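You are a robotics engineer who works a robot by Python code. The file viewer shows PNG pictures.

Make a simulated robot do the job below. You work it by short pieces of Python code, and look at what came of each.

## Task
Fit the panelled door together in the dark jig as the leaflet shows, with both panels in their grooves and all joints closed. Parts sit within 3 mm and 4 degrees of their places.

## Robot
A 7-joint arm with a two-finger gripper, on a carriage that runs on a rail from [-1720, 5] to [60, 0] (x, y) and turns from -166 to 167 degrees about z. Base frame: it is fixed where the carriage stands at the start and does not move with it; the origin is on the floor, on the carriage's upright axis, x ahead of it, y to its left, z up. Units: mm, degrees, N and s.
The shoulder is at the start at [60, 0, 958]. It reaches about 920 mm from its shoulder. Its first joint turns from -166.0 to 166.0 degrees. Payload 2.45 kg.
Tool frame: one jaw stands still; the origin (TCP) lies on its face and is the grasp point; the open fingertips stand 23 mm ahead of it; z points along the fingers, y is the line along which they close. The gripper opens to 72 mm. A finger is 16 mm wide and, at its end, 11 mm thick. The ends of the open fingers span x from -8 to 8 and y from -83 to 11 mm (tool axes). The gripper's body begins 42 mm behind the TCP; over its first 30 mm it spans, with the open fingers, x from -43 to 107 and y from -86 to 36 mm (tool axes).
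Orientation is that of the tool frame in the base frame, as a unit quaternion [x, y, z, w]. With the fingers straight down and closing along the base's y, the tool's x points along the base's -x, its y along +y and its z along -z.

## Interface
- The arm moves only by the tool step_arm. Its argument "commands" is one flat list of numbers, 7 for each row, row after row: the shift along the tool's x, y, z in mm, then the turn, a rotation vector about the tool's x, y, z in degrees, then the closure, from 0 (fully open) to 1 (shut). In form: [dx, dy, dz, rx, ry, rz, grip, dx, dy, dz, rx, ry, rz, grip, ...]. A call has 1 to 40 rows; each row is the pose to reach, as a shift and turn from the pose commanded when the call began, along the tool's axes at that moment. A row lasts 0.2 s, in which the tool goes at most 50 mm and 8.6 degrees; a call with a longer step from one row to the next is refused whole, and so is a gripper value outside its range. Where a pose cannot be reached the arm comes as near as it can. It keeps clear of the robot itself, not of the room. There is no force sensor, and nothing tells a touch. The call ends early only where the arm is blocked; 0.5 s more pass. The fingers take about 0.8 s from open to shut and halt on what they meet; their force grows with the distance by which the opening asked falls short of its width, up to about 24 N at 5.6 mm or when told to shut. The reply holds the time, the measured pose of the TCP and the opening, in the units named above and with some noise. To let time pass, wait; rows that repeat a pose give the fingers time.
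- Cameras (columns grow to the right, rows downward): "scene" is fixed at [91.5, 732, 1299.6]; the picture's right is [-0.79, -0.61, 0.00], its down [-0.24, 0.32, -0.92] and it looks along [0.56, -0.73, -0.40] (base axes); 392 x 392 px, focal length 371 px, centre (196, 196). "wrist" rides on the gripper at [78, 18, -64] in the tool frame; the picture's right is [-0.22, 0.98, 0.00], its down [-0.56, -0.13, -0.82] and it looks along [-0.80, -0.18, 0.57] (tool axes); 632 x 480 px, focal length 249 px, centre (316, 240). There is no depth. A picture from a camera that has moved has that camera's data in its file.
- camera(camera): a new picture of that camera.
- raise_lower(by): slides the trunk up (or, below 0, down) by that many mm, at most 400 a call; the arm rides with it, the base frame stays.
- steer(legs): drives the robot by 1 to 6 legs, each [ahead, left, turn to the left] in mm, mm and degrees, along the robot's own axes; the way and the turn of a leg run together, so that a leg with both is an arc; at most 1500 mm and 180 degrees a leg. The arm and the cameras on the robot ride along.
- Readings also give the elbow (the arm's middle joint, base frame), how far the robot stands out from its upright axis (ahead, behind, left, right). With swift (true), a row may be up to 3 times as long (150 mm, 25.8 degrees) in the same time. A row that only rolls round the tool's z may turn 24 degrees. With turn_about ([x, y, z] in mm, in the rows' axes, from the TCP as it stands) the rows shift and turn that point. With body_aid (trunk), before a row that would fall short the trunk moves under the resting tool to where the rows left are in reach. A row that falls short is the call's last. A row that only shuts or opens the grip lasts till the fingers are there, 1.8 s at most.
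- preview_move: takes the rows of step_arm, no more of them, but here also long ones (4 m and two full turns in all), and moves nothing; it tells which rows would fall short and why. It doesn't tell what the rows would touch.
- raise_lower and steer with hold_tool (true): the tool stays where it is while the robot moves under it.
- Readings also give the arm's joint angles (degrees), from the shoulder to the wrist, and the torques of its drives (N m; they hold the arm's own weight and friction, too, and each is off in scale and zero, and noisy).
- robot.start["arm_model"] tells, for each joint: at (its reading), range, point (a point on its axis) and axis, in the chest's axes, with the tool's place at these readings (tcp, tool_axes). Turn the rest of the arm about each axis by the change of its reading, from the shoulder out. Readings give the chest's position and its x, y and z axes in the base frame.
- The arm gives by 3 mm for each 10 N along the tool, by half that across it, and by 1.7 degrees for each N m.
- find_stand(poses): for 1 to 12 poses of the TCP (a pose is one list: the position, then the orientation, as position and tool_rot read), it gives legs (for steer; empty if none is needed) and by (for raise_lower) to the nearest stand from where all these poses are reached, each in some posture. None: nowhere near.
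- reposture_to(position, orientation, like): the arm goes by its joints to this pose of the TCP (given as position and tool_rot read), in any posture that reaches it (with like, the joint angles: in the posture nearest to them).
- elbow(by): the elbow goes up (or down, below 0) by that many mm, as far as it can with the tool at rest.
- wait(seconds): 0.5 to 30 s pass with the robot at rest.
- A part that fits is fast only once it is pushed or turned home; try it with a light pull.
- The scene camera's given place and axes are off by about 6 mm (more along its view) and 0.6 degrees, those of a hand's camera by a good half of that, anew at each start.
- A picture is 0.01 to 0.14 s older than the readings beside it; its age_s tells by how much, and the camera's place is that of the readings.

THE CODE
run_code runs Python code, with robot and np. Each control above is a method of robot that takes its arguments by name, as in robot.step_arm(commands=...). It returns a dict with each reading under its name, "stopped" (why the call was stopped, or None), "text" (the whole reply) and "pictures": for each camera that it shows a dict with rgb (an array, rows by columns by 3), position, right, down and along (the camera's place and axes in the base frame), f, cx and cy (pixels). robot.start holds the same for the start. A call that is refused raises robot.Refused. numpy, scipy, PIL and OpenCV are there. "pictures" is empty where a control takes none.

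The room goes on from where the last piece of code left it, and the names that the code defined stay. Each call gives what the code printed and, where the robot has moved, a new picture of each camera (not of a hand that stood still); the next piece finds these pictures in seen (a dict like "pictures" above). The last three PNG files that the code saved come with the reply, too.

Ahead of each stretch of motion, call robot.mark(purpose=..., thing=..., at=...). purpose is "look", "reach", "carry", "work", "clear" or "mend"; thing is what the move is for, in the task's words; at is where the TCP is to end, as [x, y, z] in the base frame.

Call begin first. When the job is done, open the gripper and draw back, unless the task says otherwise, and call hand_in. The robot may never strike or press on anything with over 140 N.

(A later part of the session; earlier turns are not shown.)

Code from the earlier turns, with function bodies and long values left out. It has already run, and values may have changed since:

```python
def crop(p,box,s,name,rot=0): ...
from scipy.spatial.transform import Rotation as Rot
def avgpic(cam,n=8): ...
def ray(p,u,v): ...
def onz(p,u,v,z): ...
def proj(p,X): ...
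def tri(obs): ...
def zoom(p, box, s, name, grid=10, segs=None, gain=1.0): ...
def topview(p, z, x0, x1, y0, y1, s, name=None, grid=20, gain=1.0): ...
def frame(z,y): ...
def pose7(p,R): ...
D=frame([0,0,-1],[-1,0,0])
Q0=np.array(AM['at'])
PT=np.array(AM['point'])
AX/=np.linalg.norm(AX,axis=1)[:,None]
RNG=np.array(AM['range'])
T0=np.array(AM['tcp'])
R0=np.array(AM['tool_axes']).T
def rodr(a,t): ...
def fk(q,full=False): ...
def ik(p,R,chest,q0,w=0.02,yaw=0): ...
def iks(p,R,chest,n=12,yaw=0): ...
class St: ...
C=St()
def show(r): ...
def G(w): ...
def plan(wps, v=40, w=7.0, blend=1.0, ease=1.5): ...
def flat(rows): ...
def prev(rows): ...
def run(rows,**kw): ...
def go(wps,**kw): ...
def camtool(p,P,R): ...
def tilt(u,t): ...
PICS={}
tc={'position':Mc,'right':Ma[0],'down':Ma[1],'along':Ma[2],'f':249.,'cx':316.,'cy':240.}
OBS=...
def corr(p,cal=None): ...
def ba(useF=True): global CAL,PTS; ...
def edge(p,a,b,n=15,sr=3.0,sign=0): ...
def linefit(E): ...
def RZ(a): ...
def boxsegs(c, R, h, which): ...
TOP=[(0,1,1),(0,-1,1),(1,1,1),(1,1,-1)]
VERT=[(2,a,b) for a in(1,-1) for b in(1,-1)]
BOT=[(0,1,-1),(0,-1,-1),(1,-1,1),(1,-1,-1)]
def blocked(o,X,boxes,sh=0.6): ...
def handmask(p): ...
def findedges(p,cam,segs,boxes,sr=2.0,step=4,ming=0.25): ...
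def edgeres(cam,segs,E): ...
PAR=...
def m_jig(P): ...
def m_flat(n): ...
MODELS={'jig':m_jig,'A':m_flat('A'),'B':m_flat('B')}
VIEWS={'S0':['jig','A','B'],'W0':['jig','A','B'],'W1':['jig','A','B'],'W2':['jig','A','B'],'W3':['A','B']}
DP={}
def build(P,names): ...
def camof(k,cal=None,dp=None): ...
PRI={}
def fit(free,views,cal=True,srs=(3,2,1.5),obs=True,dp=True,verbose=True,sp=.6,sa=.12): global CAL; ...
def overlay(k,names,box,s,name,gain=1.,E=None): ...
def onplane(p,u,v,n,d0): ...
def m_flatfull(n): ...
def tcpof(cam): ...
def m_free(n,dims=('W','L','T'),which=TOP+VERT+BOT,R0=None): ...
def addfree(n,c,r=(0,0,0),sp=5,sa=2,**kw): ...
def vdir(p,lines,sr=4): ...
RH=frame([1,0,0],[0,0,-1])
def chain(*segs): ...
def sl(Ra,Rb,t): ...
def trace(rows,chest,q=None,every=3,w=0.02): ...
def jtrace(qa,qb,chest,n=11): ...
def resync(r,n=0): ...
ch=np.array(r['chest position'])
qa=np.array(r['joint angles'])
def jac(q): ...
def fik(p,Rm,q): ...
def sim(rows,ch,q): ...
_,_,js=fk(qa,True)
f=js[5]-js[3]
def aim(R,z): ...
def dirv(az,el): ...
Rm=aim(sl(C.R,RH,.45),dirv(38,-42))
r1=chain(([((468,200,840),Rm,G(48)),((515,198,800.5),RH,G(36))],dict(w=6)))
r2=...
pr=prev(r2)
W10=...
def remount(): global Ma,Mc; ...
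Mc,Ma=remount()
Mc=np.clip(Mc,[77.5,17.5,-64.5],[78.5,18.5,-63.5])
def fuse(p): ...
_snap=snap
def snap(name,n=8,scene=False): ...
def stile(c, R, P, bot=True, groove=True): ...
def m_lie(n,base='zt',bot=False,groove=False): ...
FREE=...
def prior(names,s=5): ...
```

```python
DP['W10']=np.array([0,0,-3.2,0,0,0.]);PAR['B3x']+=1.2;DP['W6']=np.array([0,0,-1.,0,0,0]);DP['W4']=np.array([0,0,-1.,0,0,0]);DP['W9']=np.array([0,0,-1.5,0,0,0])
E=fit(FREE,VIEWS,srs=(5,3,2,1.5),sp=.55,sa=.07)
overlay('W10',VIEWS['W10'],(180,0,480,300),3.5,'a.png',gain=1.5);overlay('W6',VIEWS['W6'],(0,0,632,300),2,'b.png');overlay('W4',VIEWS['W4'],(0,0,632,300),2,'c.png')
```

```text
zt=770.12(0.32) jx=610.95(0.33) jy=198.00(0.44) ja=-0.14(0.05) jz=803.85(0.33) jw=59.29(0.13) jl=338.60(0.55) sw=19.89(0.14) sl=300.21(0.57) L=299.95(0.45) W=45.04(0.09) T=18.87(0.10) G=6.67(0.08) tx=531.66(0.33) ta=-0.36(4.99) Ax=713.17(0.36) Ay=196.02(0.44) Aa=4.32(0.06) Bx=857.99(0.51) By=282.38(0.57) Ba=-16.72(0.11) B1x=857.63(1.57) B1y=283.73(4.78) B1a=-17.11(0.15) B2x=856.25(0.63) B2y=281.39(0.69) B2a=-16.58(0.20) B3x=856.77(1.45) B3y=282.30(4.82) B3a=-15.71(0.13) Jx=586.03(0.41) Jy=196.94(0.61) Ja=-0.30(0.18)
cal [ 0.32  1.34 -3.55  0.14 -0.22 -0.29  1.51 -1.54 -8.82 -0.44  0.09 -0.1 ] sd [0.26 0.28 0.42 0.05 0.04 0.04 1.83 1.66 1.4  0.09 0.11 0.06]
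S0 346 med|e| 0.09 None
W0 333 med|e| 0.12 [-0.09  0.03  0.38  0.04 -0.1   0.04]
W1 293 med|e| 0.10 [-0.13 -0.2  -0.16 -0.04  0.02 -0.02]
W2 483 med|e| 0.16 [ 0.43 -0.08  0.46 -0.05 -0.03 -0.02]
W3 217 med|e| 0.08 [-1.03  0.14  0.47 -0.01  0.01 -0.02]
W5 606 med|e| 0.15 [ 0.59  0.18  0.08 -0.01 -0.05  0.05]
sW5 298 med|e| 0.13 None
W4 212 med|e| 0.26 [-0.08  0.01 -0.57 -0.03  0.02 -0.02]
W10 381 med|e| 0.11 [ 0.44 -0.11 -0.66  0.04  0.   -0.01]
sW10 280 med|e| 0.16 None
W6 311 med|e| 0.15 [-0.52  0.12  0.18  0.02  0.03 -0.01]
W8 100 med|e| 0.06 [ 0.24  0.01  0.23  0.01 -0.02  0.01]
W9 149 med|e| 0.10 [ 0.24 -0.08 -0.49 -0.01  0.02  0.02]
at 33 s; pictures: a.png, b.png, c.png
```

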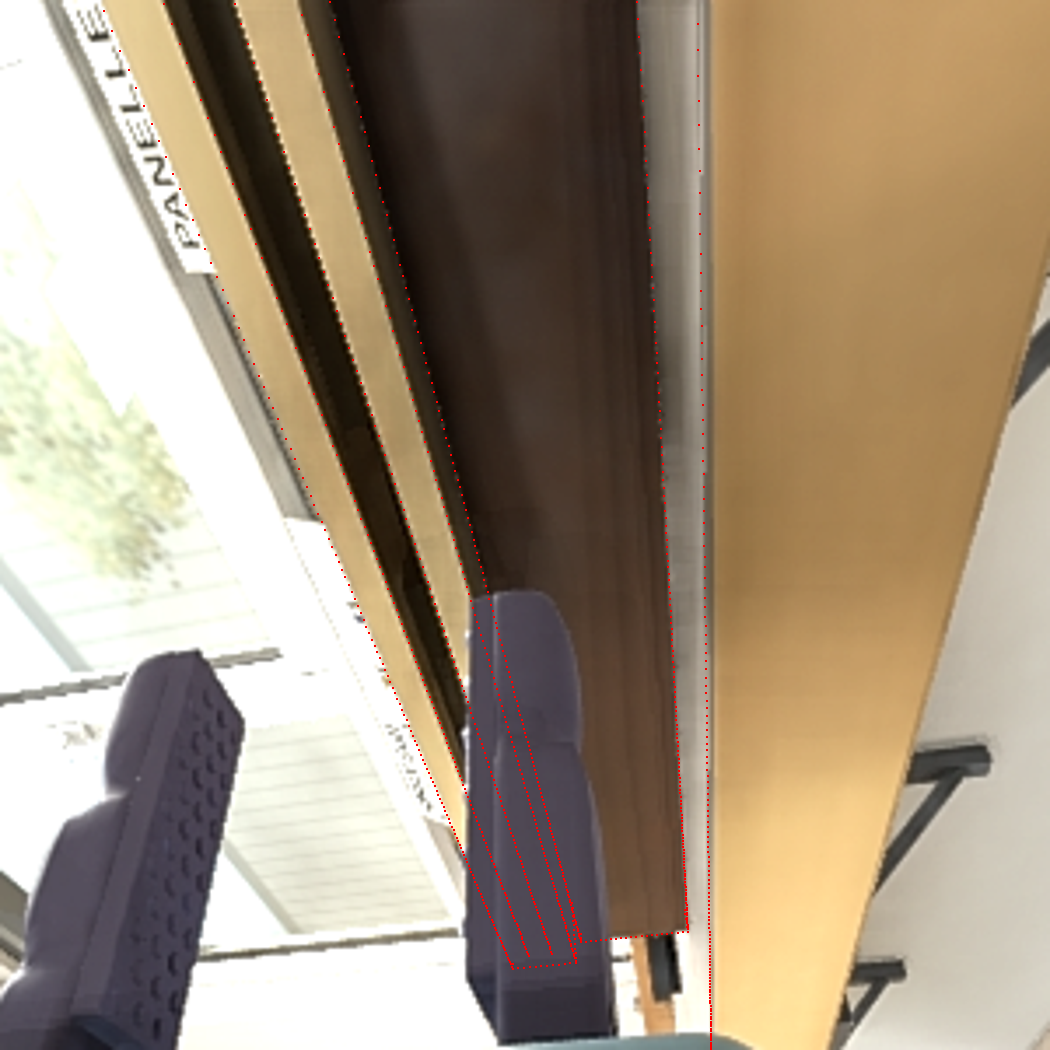

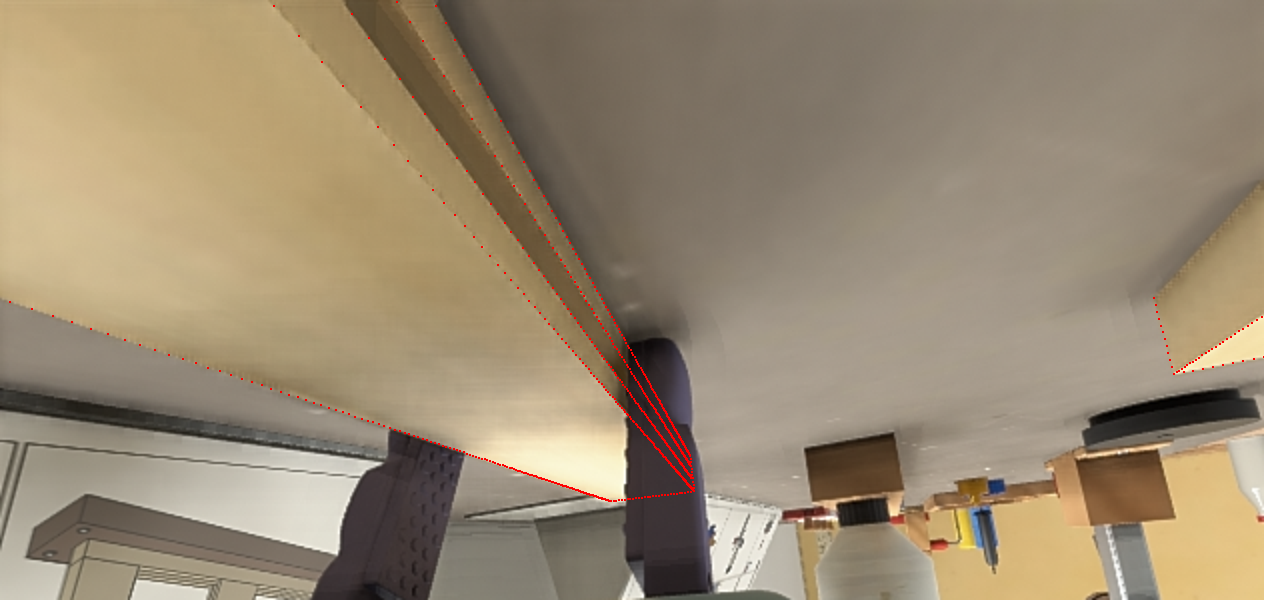

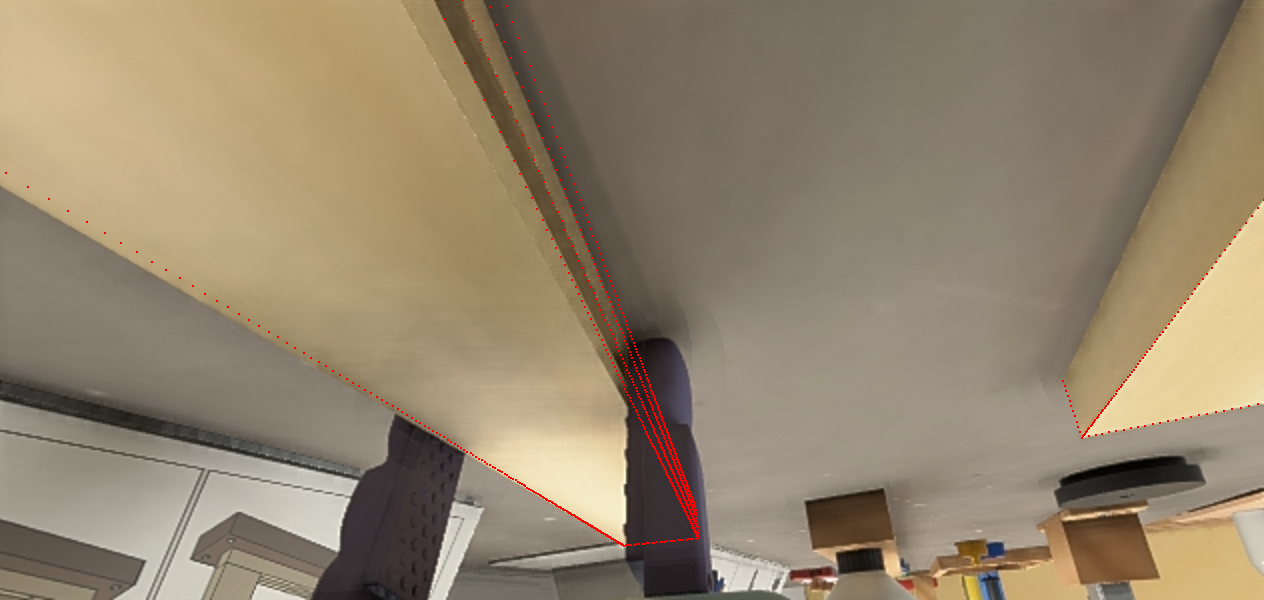

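```python
PAR['B1x']+=1.2;PAR['B1a']=-16.6;DP['W4']=np.zeros(6)
E=fit(FREE,VIEWS,srs=(4,2,1.5),sp=.55,sa=.07)
def truetcp(k):
    P,R=PICS[k]['tcp'];d=DP.get(k,np.zeros(6));return P+d[:3],Rot.from_rotvec(np.radians(d[3:]))*R
P,R=truetcp('W10');print(P,P-C.p,np.degrees((R*C.R.inv()).as_rotvec()))
ct=corr(tc);print(ct['position'],proj(ct,[[8,0,23],[8,-72,23],[-8,-72,23]]))
overlay('W4',VIEWS['W4'],(0,0,632,300),2,'c.png')
zoom(W10,(220,60,330,240),6,'a.png',gain=2.5)
```

```text
zt=770.10(0.32) jx=610.94(0.33) jy=198.00(0.44) ja=-0.14(0.05) jz=803.83(0.33) jw=59.29(0.13) jl=338.60(0.55) sw=19.91(0.15) sl=300.21(0.57) L=299.97(0.45) W=45.03(0.09) T=18.90(0.10) G=6.65(0.08) tx=531.66(0.32) ta=-0.33(4.99) Ax=713.15(0.36) Ay=196.02(0.44) Aa=4.32(0.06) Bx=857.97(0.51) By=282.40(0.57) Ba=-16.72(0.11) B1x=858.56(1.50) B1y=283.42(4.80) B1a=-16.45(0.13) B2x=856.26(0.63) B2y=281.40(0.69) B2a=-16.57(0.20) B3x=856.78(1.45) B3y=282.31(4.81) B3a=-15.73(0.13) Jx=586.04(0.41) Jy=196.95(0.61) Ja=-0.28(0.18)
cal [ 0.34  1.32 -3.58  0.13 -0.22 -0.3   1.57 -1.5  -8.87 -0.44  0.08 -0.1 ] sd [0.26 0.28 0.42 0.05 0.04 0.04 1.83 1.66 1.4  0.09 0.11 0.06]
S0 346 med|e| 0.10 None
W0 333 med|e| 0.12 [-0.09  0.03  0.38  0.04 -0.1   0.04]
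W1 293 med|e| 0.10 [-0.14 -0.2  -0.16 -0.04  0.02 -0.02]
W2 484 med|e| 0.16 [ 0.43 -0.07  0.42 -0.05 -0.02 -0.02]
W3 218 med|e| 0.08 [-1.04  0.16  0.49 -0.01  0.01 -0.02]
W5 606 med|e| 0.15 [ 0.59  0.18  0.06 -0.01 -0.05  0.05]
sW5 298 med|e| 0.13 None
W4 324 med|e| 0.11 [-0.06 -0.03 -0.47 -0.03 -0.01 -0.02]
W10 381 med|e| 0.09 [ 0.43 -0.13 -0.66  0.04  0.   -0.02]
sW10 280 med|e| 0.16 None
W6 311 med|e| 0.16 [-0.52  0.14  0.19  0.02  0.04 -0.01]
W8 100 med|e| 0.06 [ 0.24  0.01  0.19  0.01 -0.01  0.01]
W9 146 med|e| 0.09 [ 0.25 -0.08 -0.51 -0.02  0.02  0.02]
[514.71 197.4  799.85] [-0.29 -0.6  -0.65] [ 0.17 -0.11  0.21]
[ 80.09  18.3  -67.23] [[312.2  171.57]
 [173.43 195.9 ]
 [192.81 216.16]]
at 33 s; pictures: c.png, a.png
```

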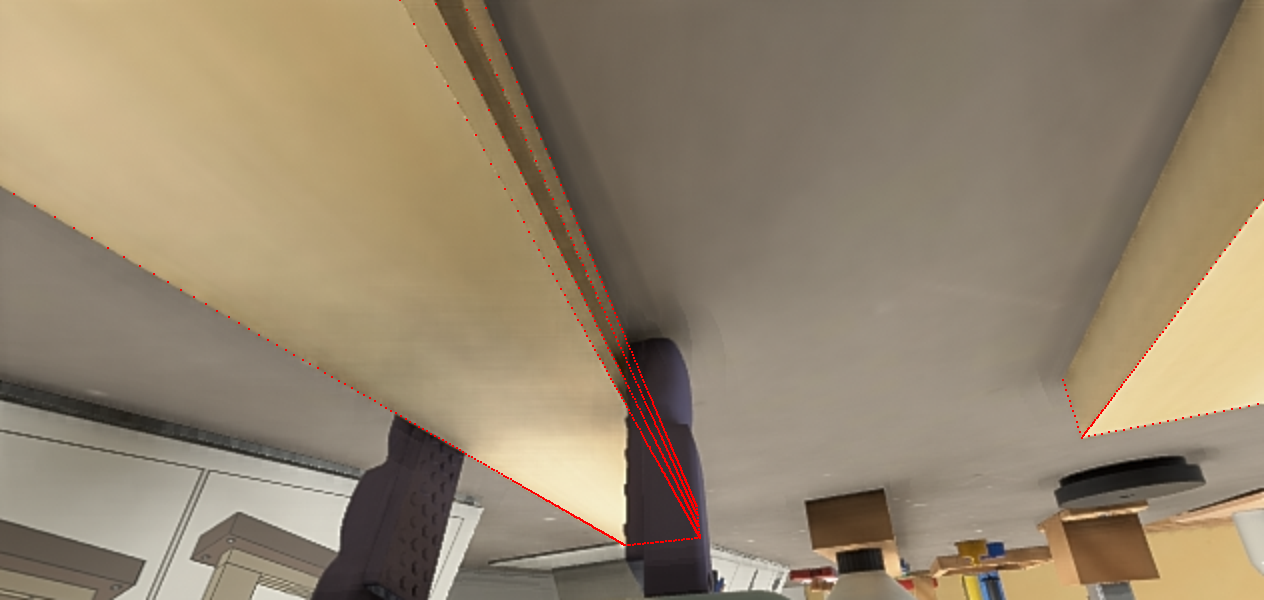

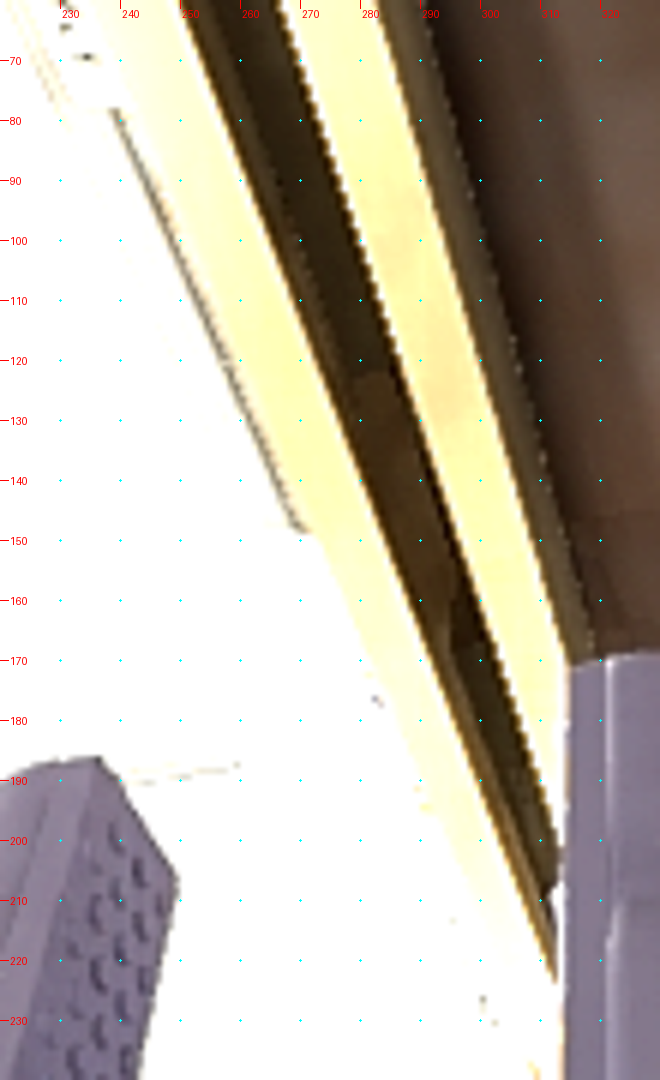

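```python
RH2=Rot.from_rotvec(np.radians([-0.17,0.11,-0.45]))*RH
rows=plan([((548,197.6,801.5),RH2,C.g,16),((557.0,197.6,802.5),RH2,C.g,8),((557.2,197.6,804.3),RH2,C.g,4)],ease=1.2)
rows+=[(rows[-1][0],RH2,1.0)]
r=run(rows)
W11=snap('W11',8,scene=True)
zoom(W11,(140,0,440,300),3.5,'a.png',grid=20,gain=1.4)
```

```text
t 35.1 pos [556.6, 197.3, 806.5] err [-0.6 -0.3  2.2] rerr [-0.    0.29  0.05] w 18.7 stopped None
 q [-45.2, 62.7, -21.0, 118.1, 62.4, -93.6, -47.4] tau [-0.18, -35.27, -2.86, -2.73, 0.51, -0.67, -0.04] chest [-53.2, -0.7, 958.2] elbow [280.6, 257.4, 1115.0]
W11 tcp-cmd [-0.4  -0.44  2.11] [-0.06  0.22 -0.02]
at 35 s; pictures: scene, wrist, a.png
```

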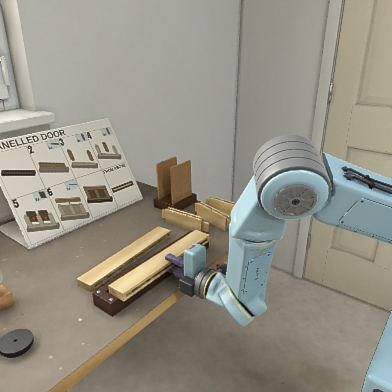

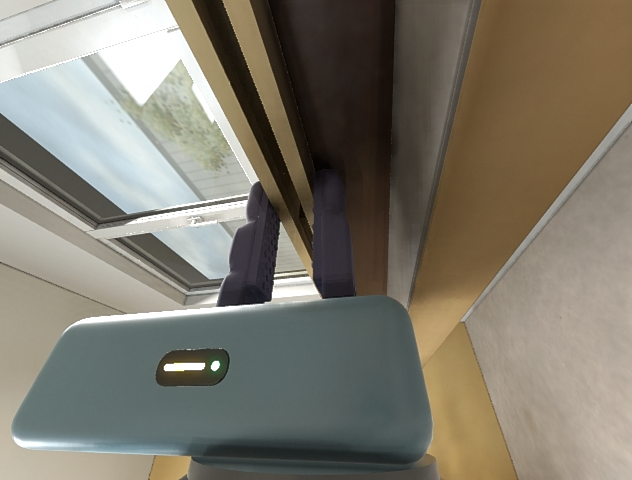

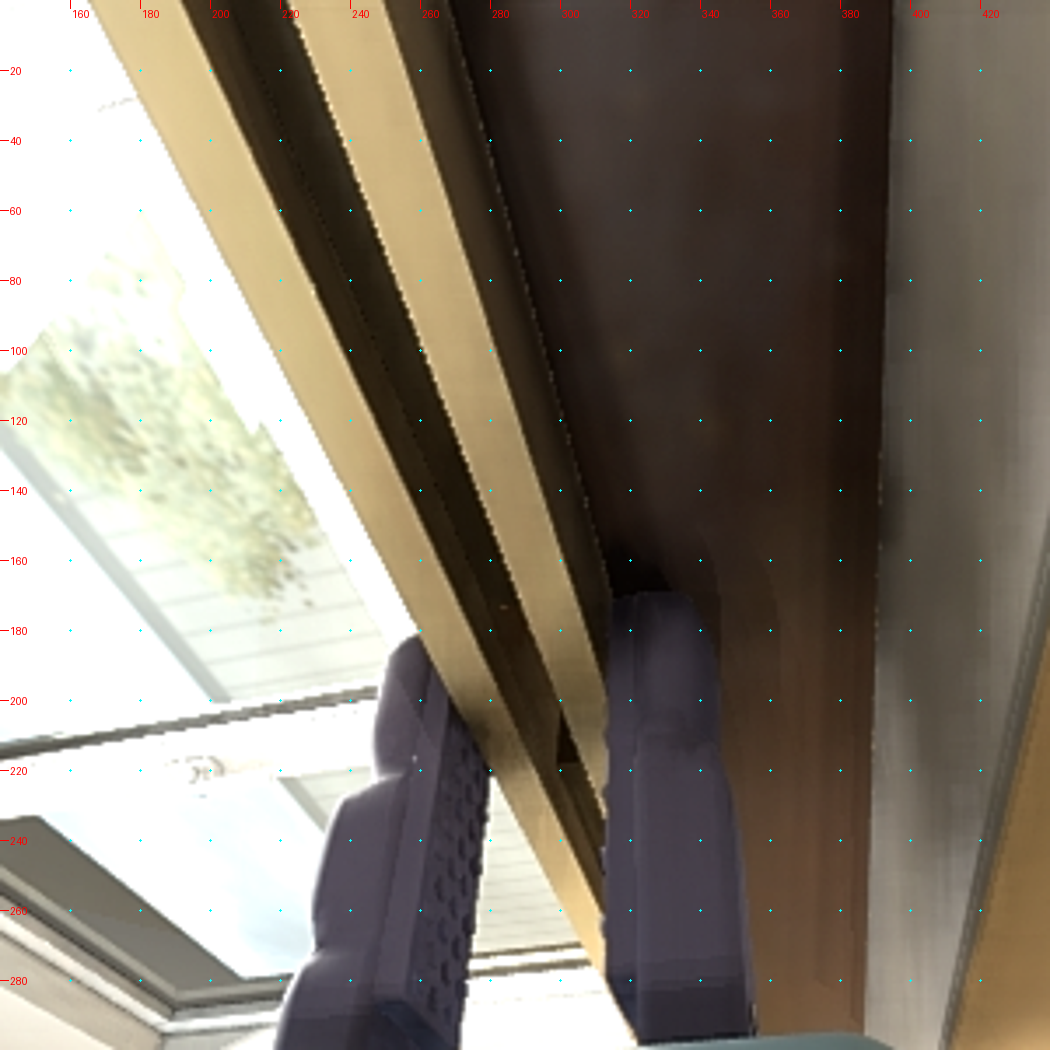

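```python
def m_sfree(n,R0,**kw):
    def m(P):
        c=np.array([P[n+'x'],P[n+'y'],P[n+'z']]);R=Rot.from_rotvec(np.radians([P[n+'a'],P[n+'b'],P[n+'c']])).as_matrix()@R0
        return stile(c,R,P,**kw)
    return m
def addm(n,c,mk,r=(0,0,0),sp=5,sa=2):
    ks=[n+a for a in'xyzabc']
    for k,v,s in zip(ks,list(c)+list(r),[sp]*3+[sa]*3): PAR[k]=float(v);PRI[k]=(float(v),s)
    MODELS[n]=mk;return ks
ks=addm('H11',[586,197,813.6],m_sfree('H11',np.eye(3)))
PICS['sW11']['mask']=[[(163,251),(184,248),(203,242),(210,250),(210,268),(228,262),(245,150),(392,130),(392,392),(250,330),(178,292),(180,278),(163,272)]]
V={'W11':['jig','tab','H11'],'sW11':['jig','H11','A']}
overlay('W11',V['W11'],(140,0,500,300),3.5,'a.png',gain=1.5)
E=fit(ks,V,cal=False,obs=False,srs=(5,3,2,1.5),sp=1.0,sa=.07)
overlay('W11',V['W11'],(140,0,500,300),3.5,'b.png',gain=1.5);overlay('sW11',V['sW11'],(60,200,230,325),7,'c.png')
P,R=truetcp('W11');print(P,P-C.p)
def inhand(k,n):
    P,R=truetcp(k);c=np.array([PAR[n+a] for a in'xyz']);Ro=Rot.from_rotvec(np.radians([PAR[n+a] for a in'abc']))
    return R.inv().apply(c-P),R.inv()*Ro
cH,rH=inhand('W11','H11');print(cH,np.degrees((rH*RH).as_rotvec()))
```

```text
H11x=589.17(0.23) H11y=196.65(0.35) H11z=813.52(0.26) H11a=-0.28(0.09) H11b=2.33(0.54) H11c=0.18(0.14)
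W11 364 med|e| 0.13 [ 2.   -0.01 -0.93  0.    0.02  0.02]
sW11 202 med|e| 0.13 None
[558.8  197.15 805.47] [ 1.6  -0.45  1.17]
[ 0.3  -8.24 30.32] [-1.97 -0.63 -0.07]
at 35 s; pictures: a.png, b.png, c.png
```

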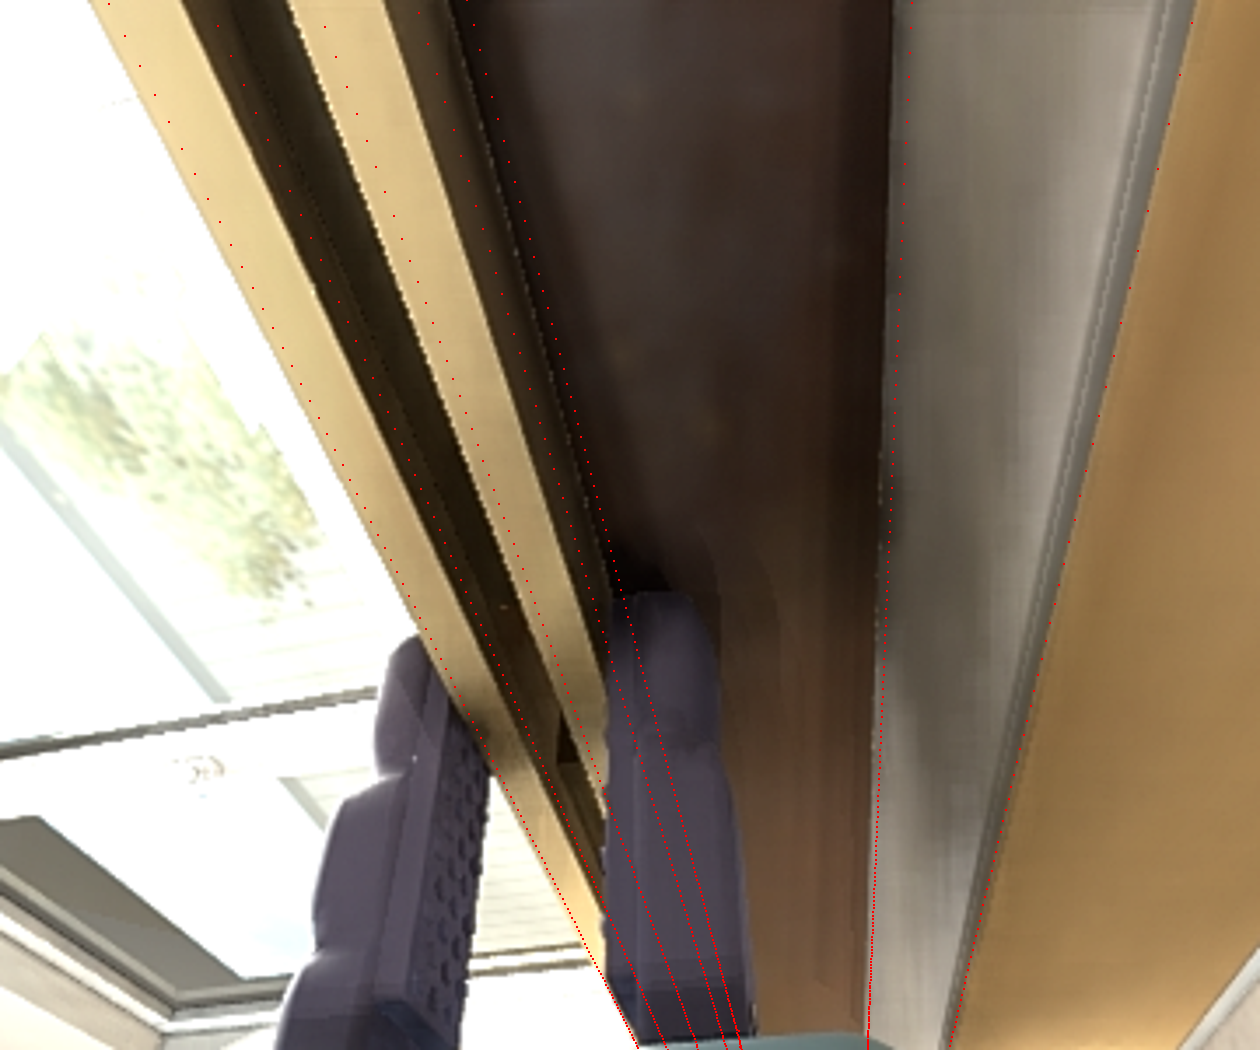

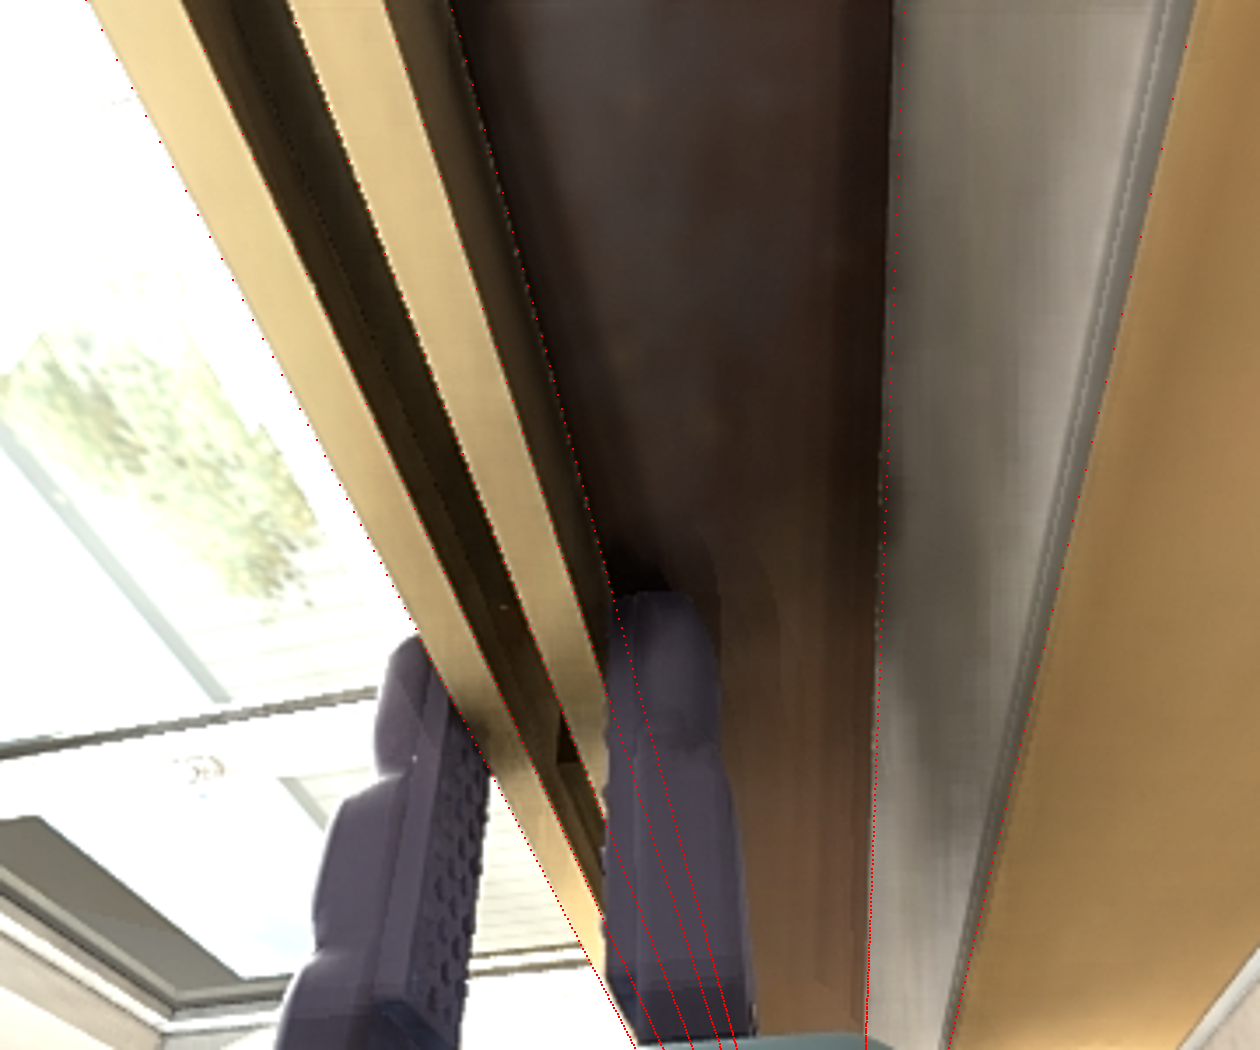

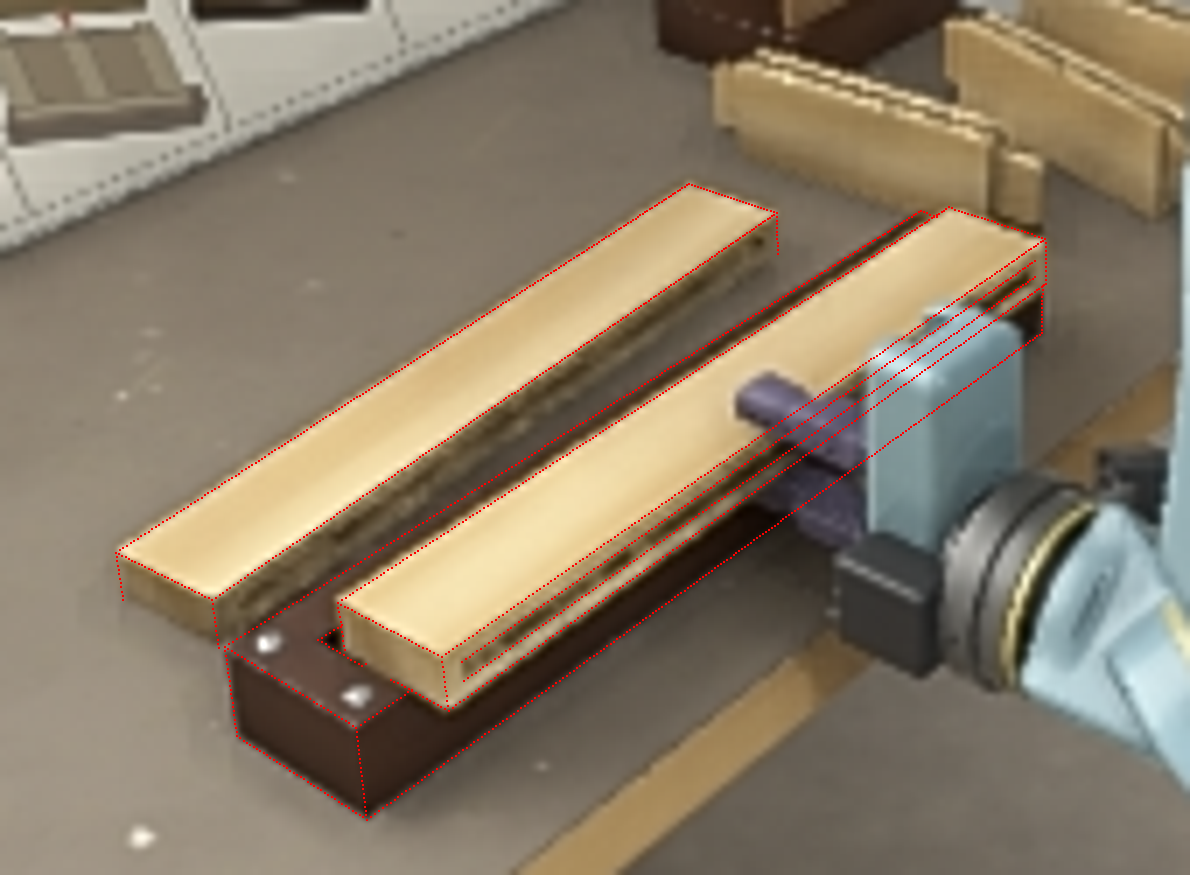

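```python
robot.mark(purpose='carry',thing='first stile',at=[601,198,835])
ch=np.array([-53.2,-0.3,958.2])
rows=plan([((555,197.6,826),RH2,1,9),((574,197.6,872),sl(RH2,D,.45),1),((601.5,198,880),D,1),((601.5,198,868),D,1,8)],w=5,ease=2)
Qs,marg,e=sim(rows,ch,np.array(C.last['joint angles']));print(Qs[::3].round(0),marg)
pr=prev(rows)
if 'every row' in pr['text']:
    r=run(rows);W12=snap('W12',10,scene=True)
    zoom(W12,(100,0,500,310),3.2,'a.png',grid=20,gain=1.2);zoom(PICS['sW12'],(60,170,230,325),7,'b.png')
```

```text
[[ -45.   63.  -21.  118.   62.  -94.  -47.]
 [ -46.   60.  -21.  120.   61.  -92.  -49.]
 [ -43.   51.  -19.  121.   49.  -72.  -62.]
 [ -40.   44.  -18.  118.   40.  -45.  -76.]
 [ -40.   40.  -22.  111.   36.  -16.  -91.]
 [ -43.   42.  -31.  102.   30.   14. -100.]
 [ -41.   46.  -33.   90.   20.   42. -104.]
 [ -36.   51.  -32.   76.    9.   68. -109.]
 [ -35.   53.  -31.   73.    8.   72. -110.]] [118.44  55.3  113.65  26.27 101.37  70.09  62.27]
24 every row is in reach
t 40.3 pos [601.3, 198.4, 867.4] err [-0.2  0.4 -0.6] rerr [ 0.16 -0.   -0.  ] w 18.4 stopped None
 q [-34.0, 52.9, -30.2, 73.3, 7.7, 71.5, -109.2] tau [-0.56, -41.01, -2.63, -8.75, 0.13, -0.13, -0.01] chest [-54.2, -1.0, 959.0] elbow [300.3, 176.9, 1180.3]
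W12 tcp-cmd [ 0.35 -0.19 -0.59] [ 0.11 -0.06  0.01]
at 40 s; pictures: scene, wrist, a.png, b.png
```

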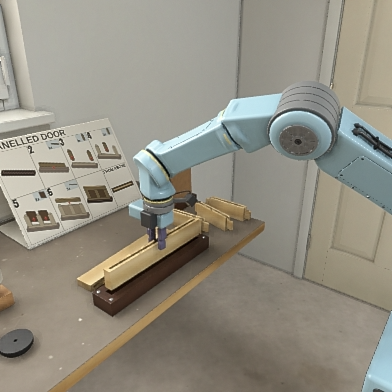

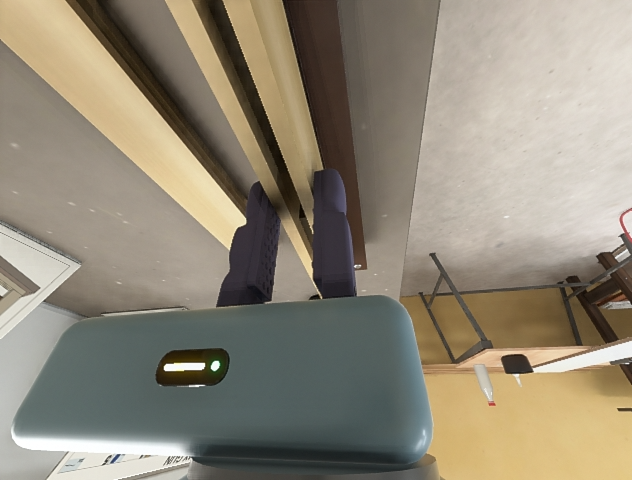

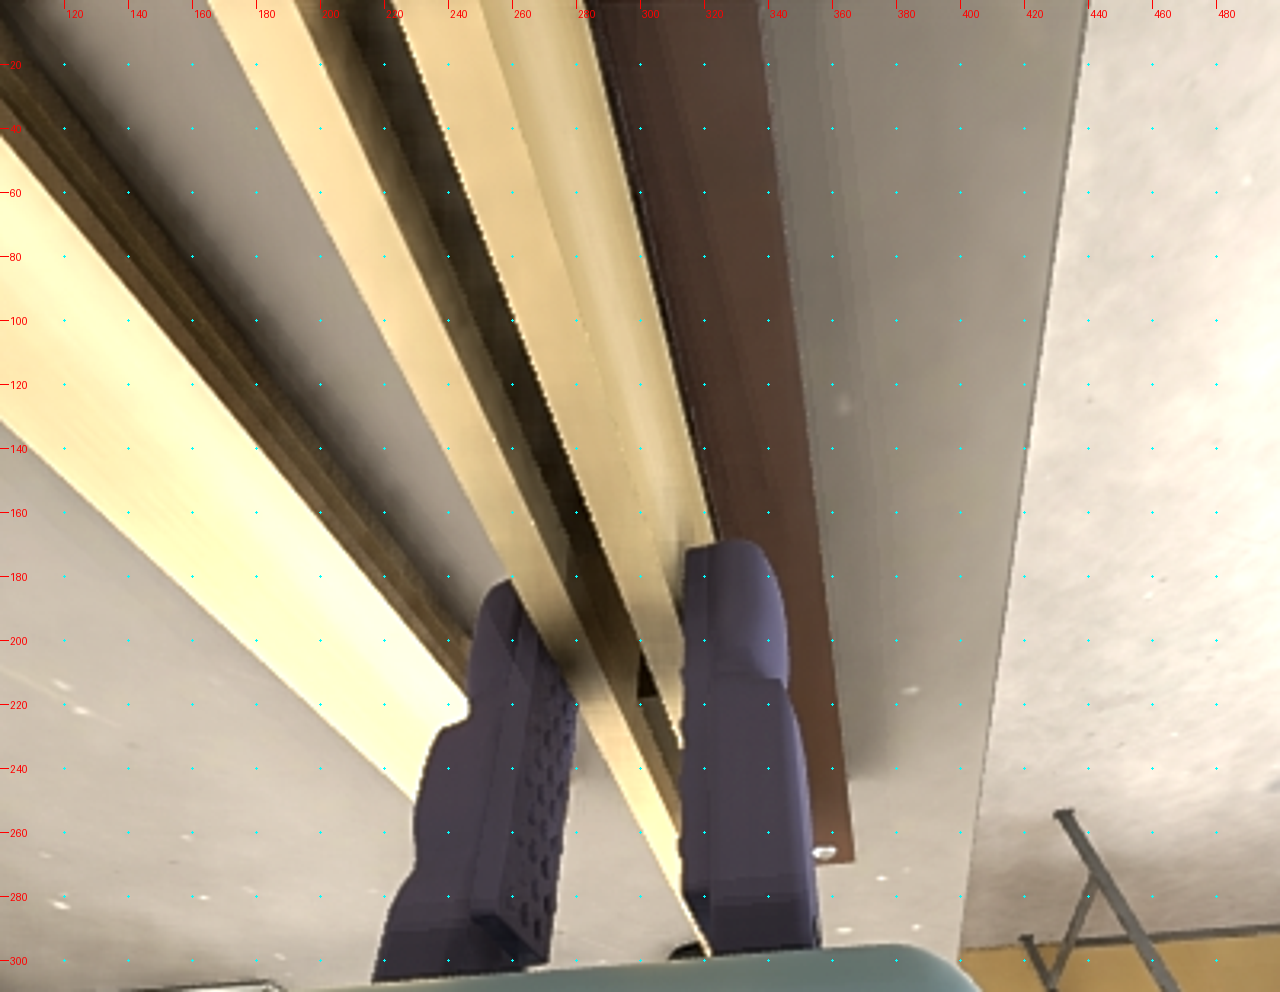

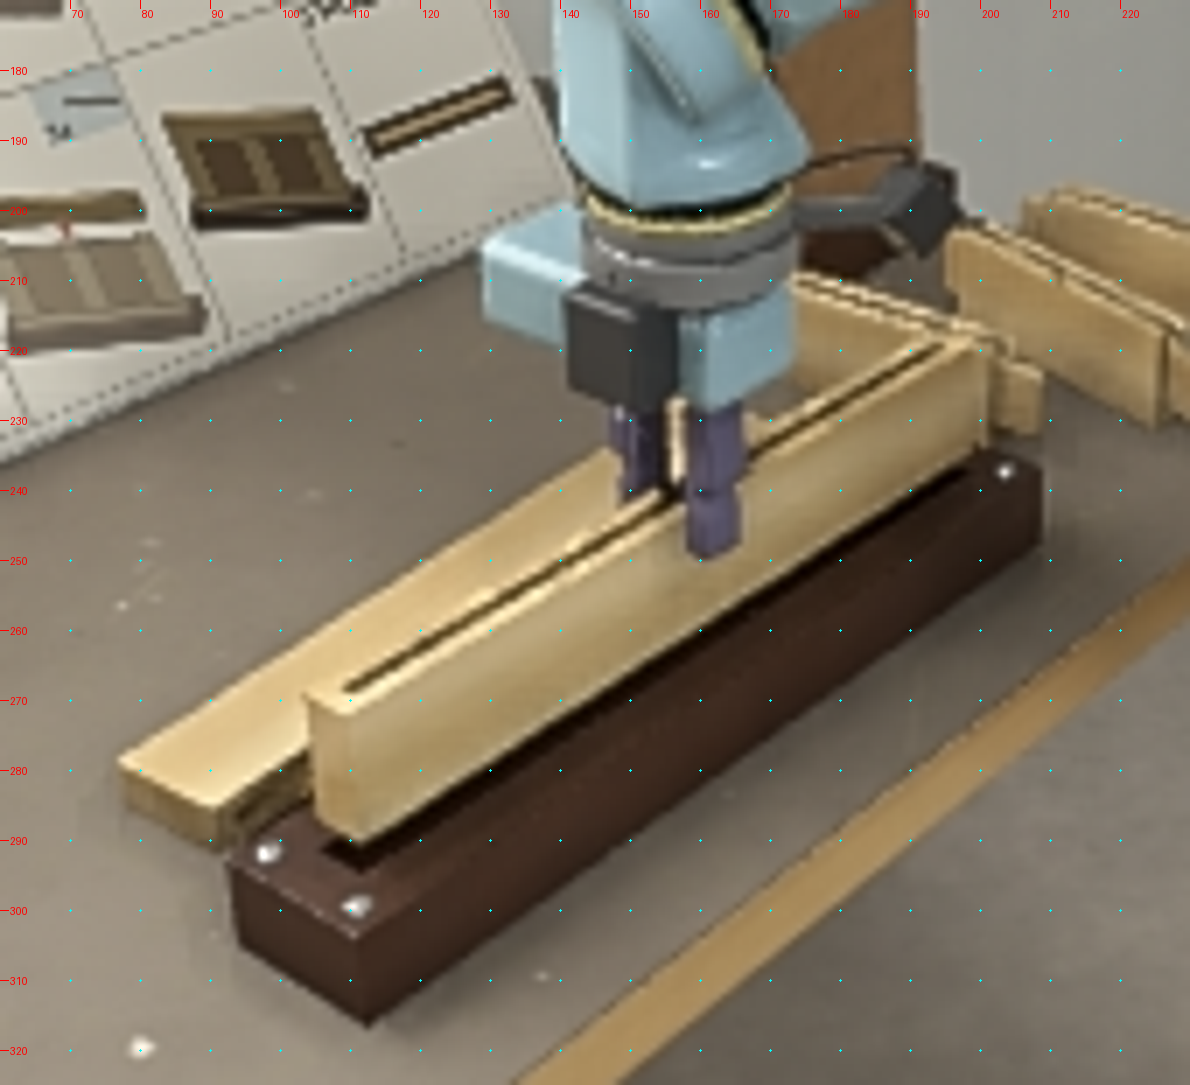

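```python
RUP=np.array([[0,0,-1.],[0,1,0],[1,0,0]]).T
for k in('W10','W5','W8','W9'): VIEWS[k]=[n for n in VIEWS[k] if n!='tab']
ks=addm('H12',[611,198,838],m_sfree('H12',RUP))
PICS['sW12']['mask']=[[(127,203),(138,150),(300,80),(200,196),(197,207),(175,208),(175,224),(168,230),(168,252),(156,252),(156,243),(146,244),(146,231),(127,218)]]
VIEWS.update({'W12':['jig','A','H12'],'sW12':['jig','H12','A']})
OBS['sc4']['W12']=(357.7,266.2)
V={k:VIEWS[k] for k in('W12','sW12')}
E=fit(ks,V,cal=False,obs=False,srs=(4,3,2),sp=.55,sa=.07)
FREE+=ks
E=fit(FREE,VIEWS,srs=(2,1.5),sp=.55,sa=.07)
overlay('W12',V['W12'],(100,0,420,310),3.8,'a.png',gain=1.3);overlay('sW12',V['sW12'],(80,200,220,325),9,'b.png')
P,R=truetcp('W12');print(P,P-C.p)
cH,rH=inhand('W12','H12');print(cH,np.degrees((rH*D).as_rotvec()))
```

```text
H12x=610.64(0.18) H12y=197.41(0.60) H12z=836.53(0.31) H12a=0.40(0.25) H12b=0.84(0.15) H12c=-0.05(0.15)
W12 530 med|e| 0.11 [-0.28  0.06  0.68 -0.   -0.05 -0.06]
sW12 212 med|e| 0.19 None
zt=770.00(0.33) jx=610.95(0.32) jy=197.91(0.42) ja=-0.11(0.05) jz=803.73(0.33) jw=59.34(0.13) jl=338.46(0.52) sw=19.79(0.14) sl=299.98(0.56) L=299.95(0.44) W=45.06(0.09) T=18.95(0.09) G=6.71(0.06) tx=532.02(0.35) ta=-0.46(4.99) Ax=713.13(0.35) Ay=195.93(0.43) Aa=4.31(0.06) Bx=858.00(0.50) By=282.31(0.56) Ba=-16.72(0.11) B1x=858.60(1.50) B1y=283.41(4.80) B1a=-16.49(0.12) B2x=856.35(0.63) B2y=281.38(0.68) B2a=-16.62(0.20) B3x=856.71(1.45) B3y=282.32(4.81) B3a=-15.78(0.13) Jx=586.11(0.40) Jy=196.79(0.57) Ja=-0.23(0.18) H12x=610.50(0.37) H12y=197.35(0.68) H12z=836.47(0.47) H12a=0.48(0.22) H12b=0.82(0.16) H12c=-0.09(0.14)
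cal [ 0.58  1.35 -3.73  0.14 -0.27 -0.31  2.19 -1.62 -8.84 -0.44  0.05 -0.1 ] sd [0.26 0.28 0.41 0.05 0.04 0.04 1.7  1.53 1.32 0.08 0.1  0.06]
S0 346 med|e| 0.08 None
W0 330 med|e| 0.11 [-0.03  0.09  0.39  0.05 -0.11  0.06]
W1 292 med|e| 0.09 [-0.05 -0.15 -0.17 -0.04  0.01  0.  ]
W2 486 med|e| 0.17 [ 0.56 -0.04  0.17 -0.04 -0.03  0.  ]
W3 215 med|e| 0.07 [-0.88  0.07  0.41 -0.    0.02  0.  ]
W5 544 med|e| 0.15 [ 0.68  0.23  0.03 -0.02 -0.01  0.06]
sW5 298 med|e| 0.14 None
W4 324 med|e| 0.10 [ 0.08 -0.05 -0.6  -0.02 -0.    0.  ]
W10 319 med|e| 0.10 [ 0.43 -0.18 -0.65  0.03  0.   -0.02]
sW10 279 med|e| 0.15 None
W6 312 med|e| 0.15 [-0.45  0.14  0.08  0.03  0.05 -0.01]
W8 45 med|e| 0.04 [ 0.07  0.01  0.19  0.   -0.01 -0.  ]
W9 91 med|e| 0.06 [ 0.01 -0.08 -0.5  -0.02  0.03 -0.  ]
W12 530 med|e| 0.09 [-0.32 -0.01  0.6  -0.01 -0.06 -0.07]
sW12 179 med|e| 0.12 None
[601.53 197.8  868.02] [ 0.03 -0.2   0.02]
[ 0.49 -8.9  31.57] [-0.94 -0.38  0.03]
at 40 s; pictures: a.png, b.png
```

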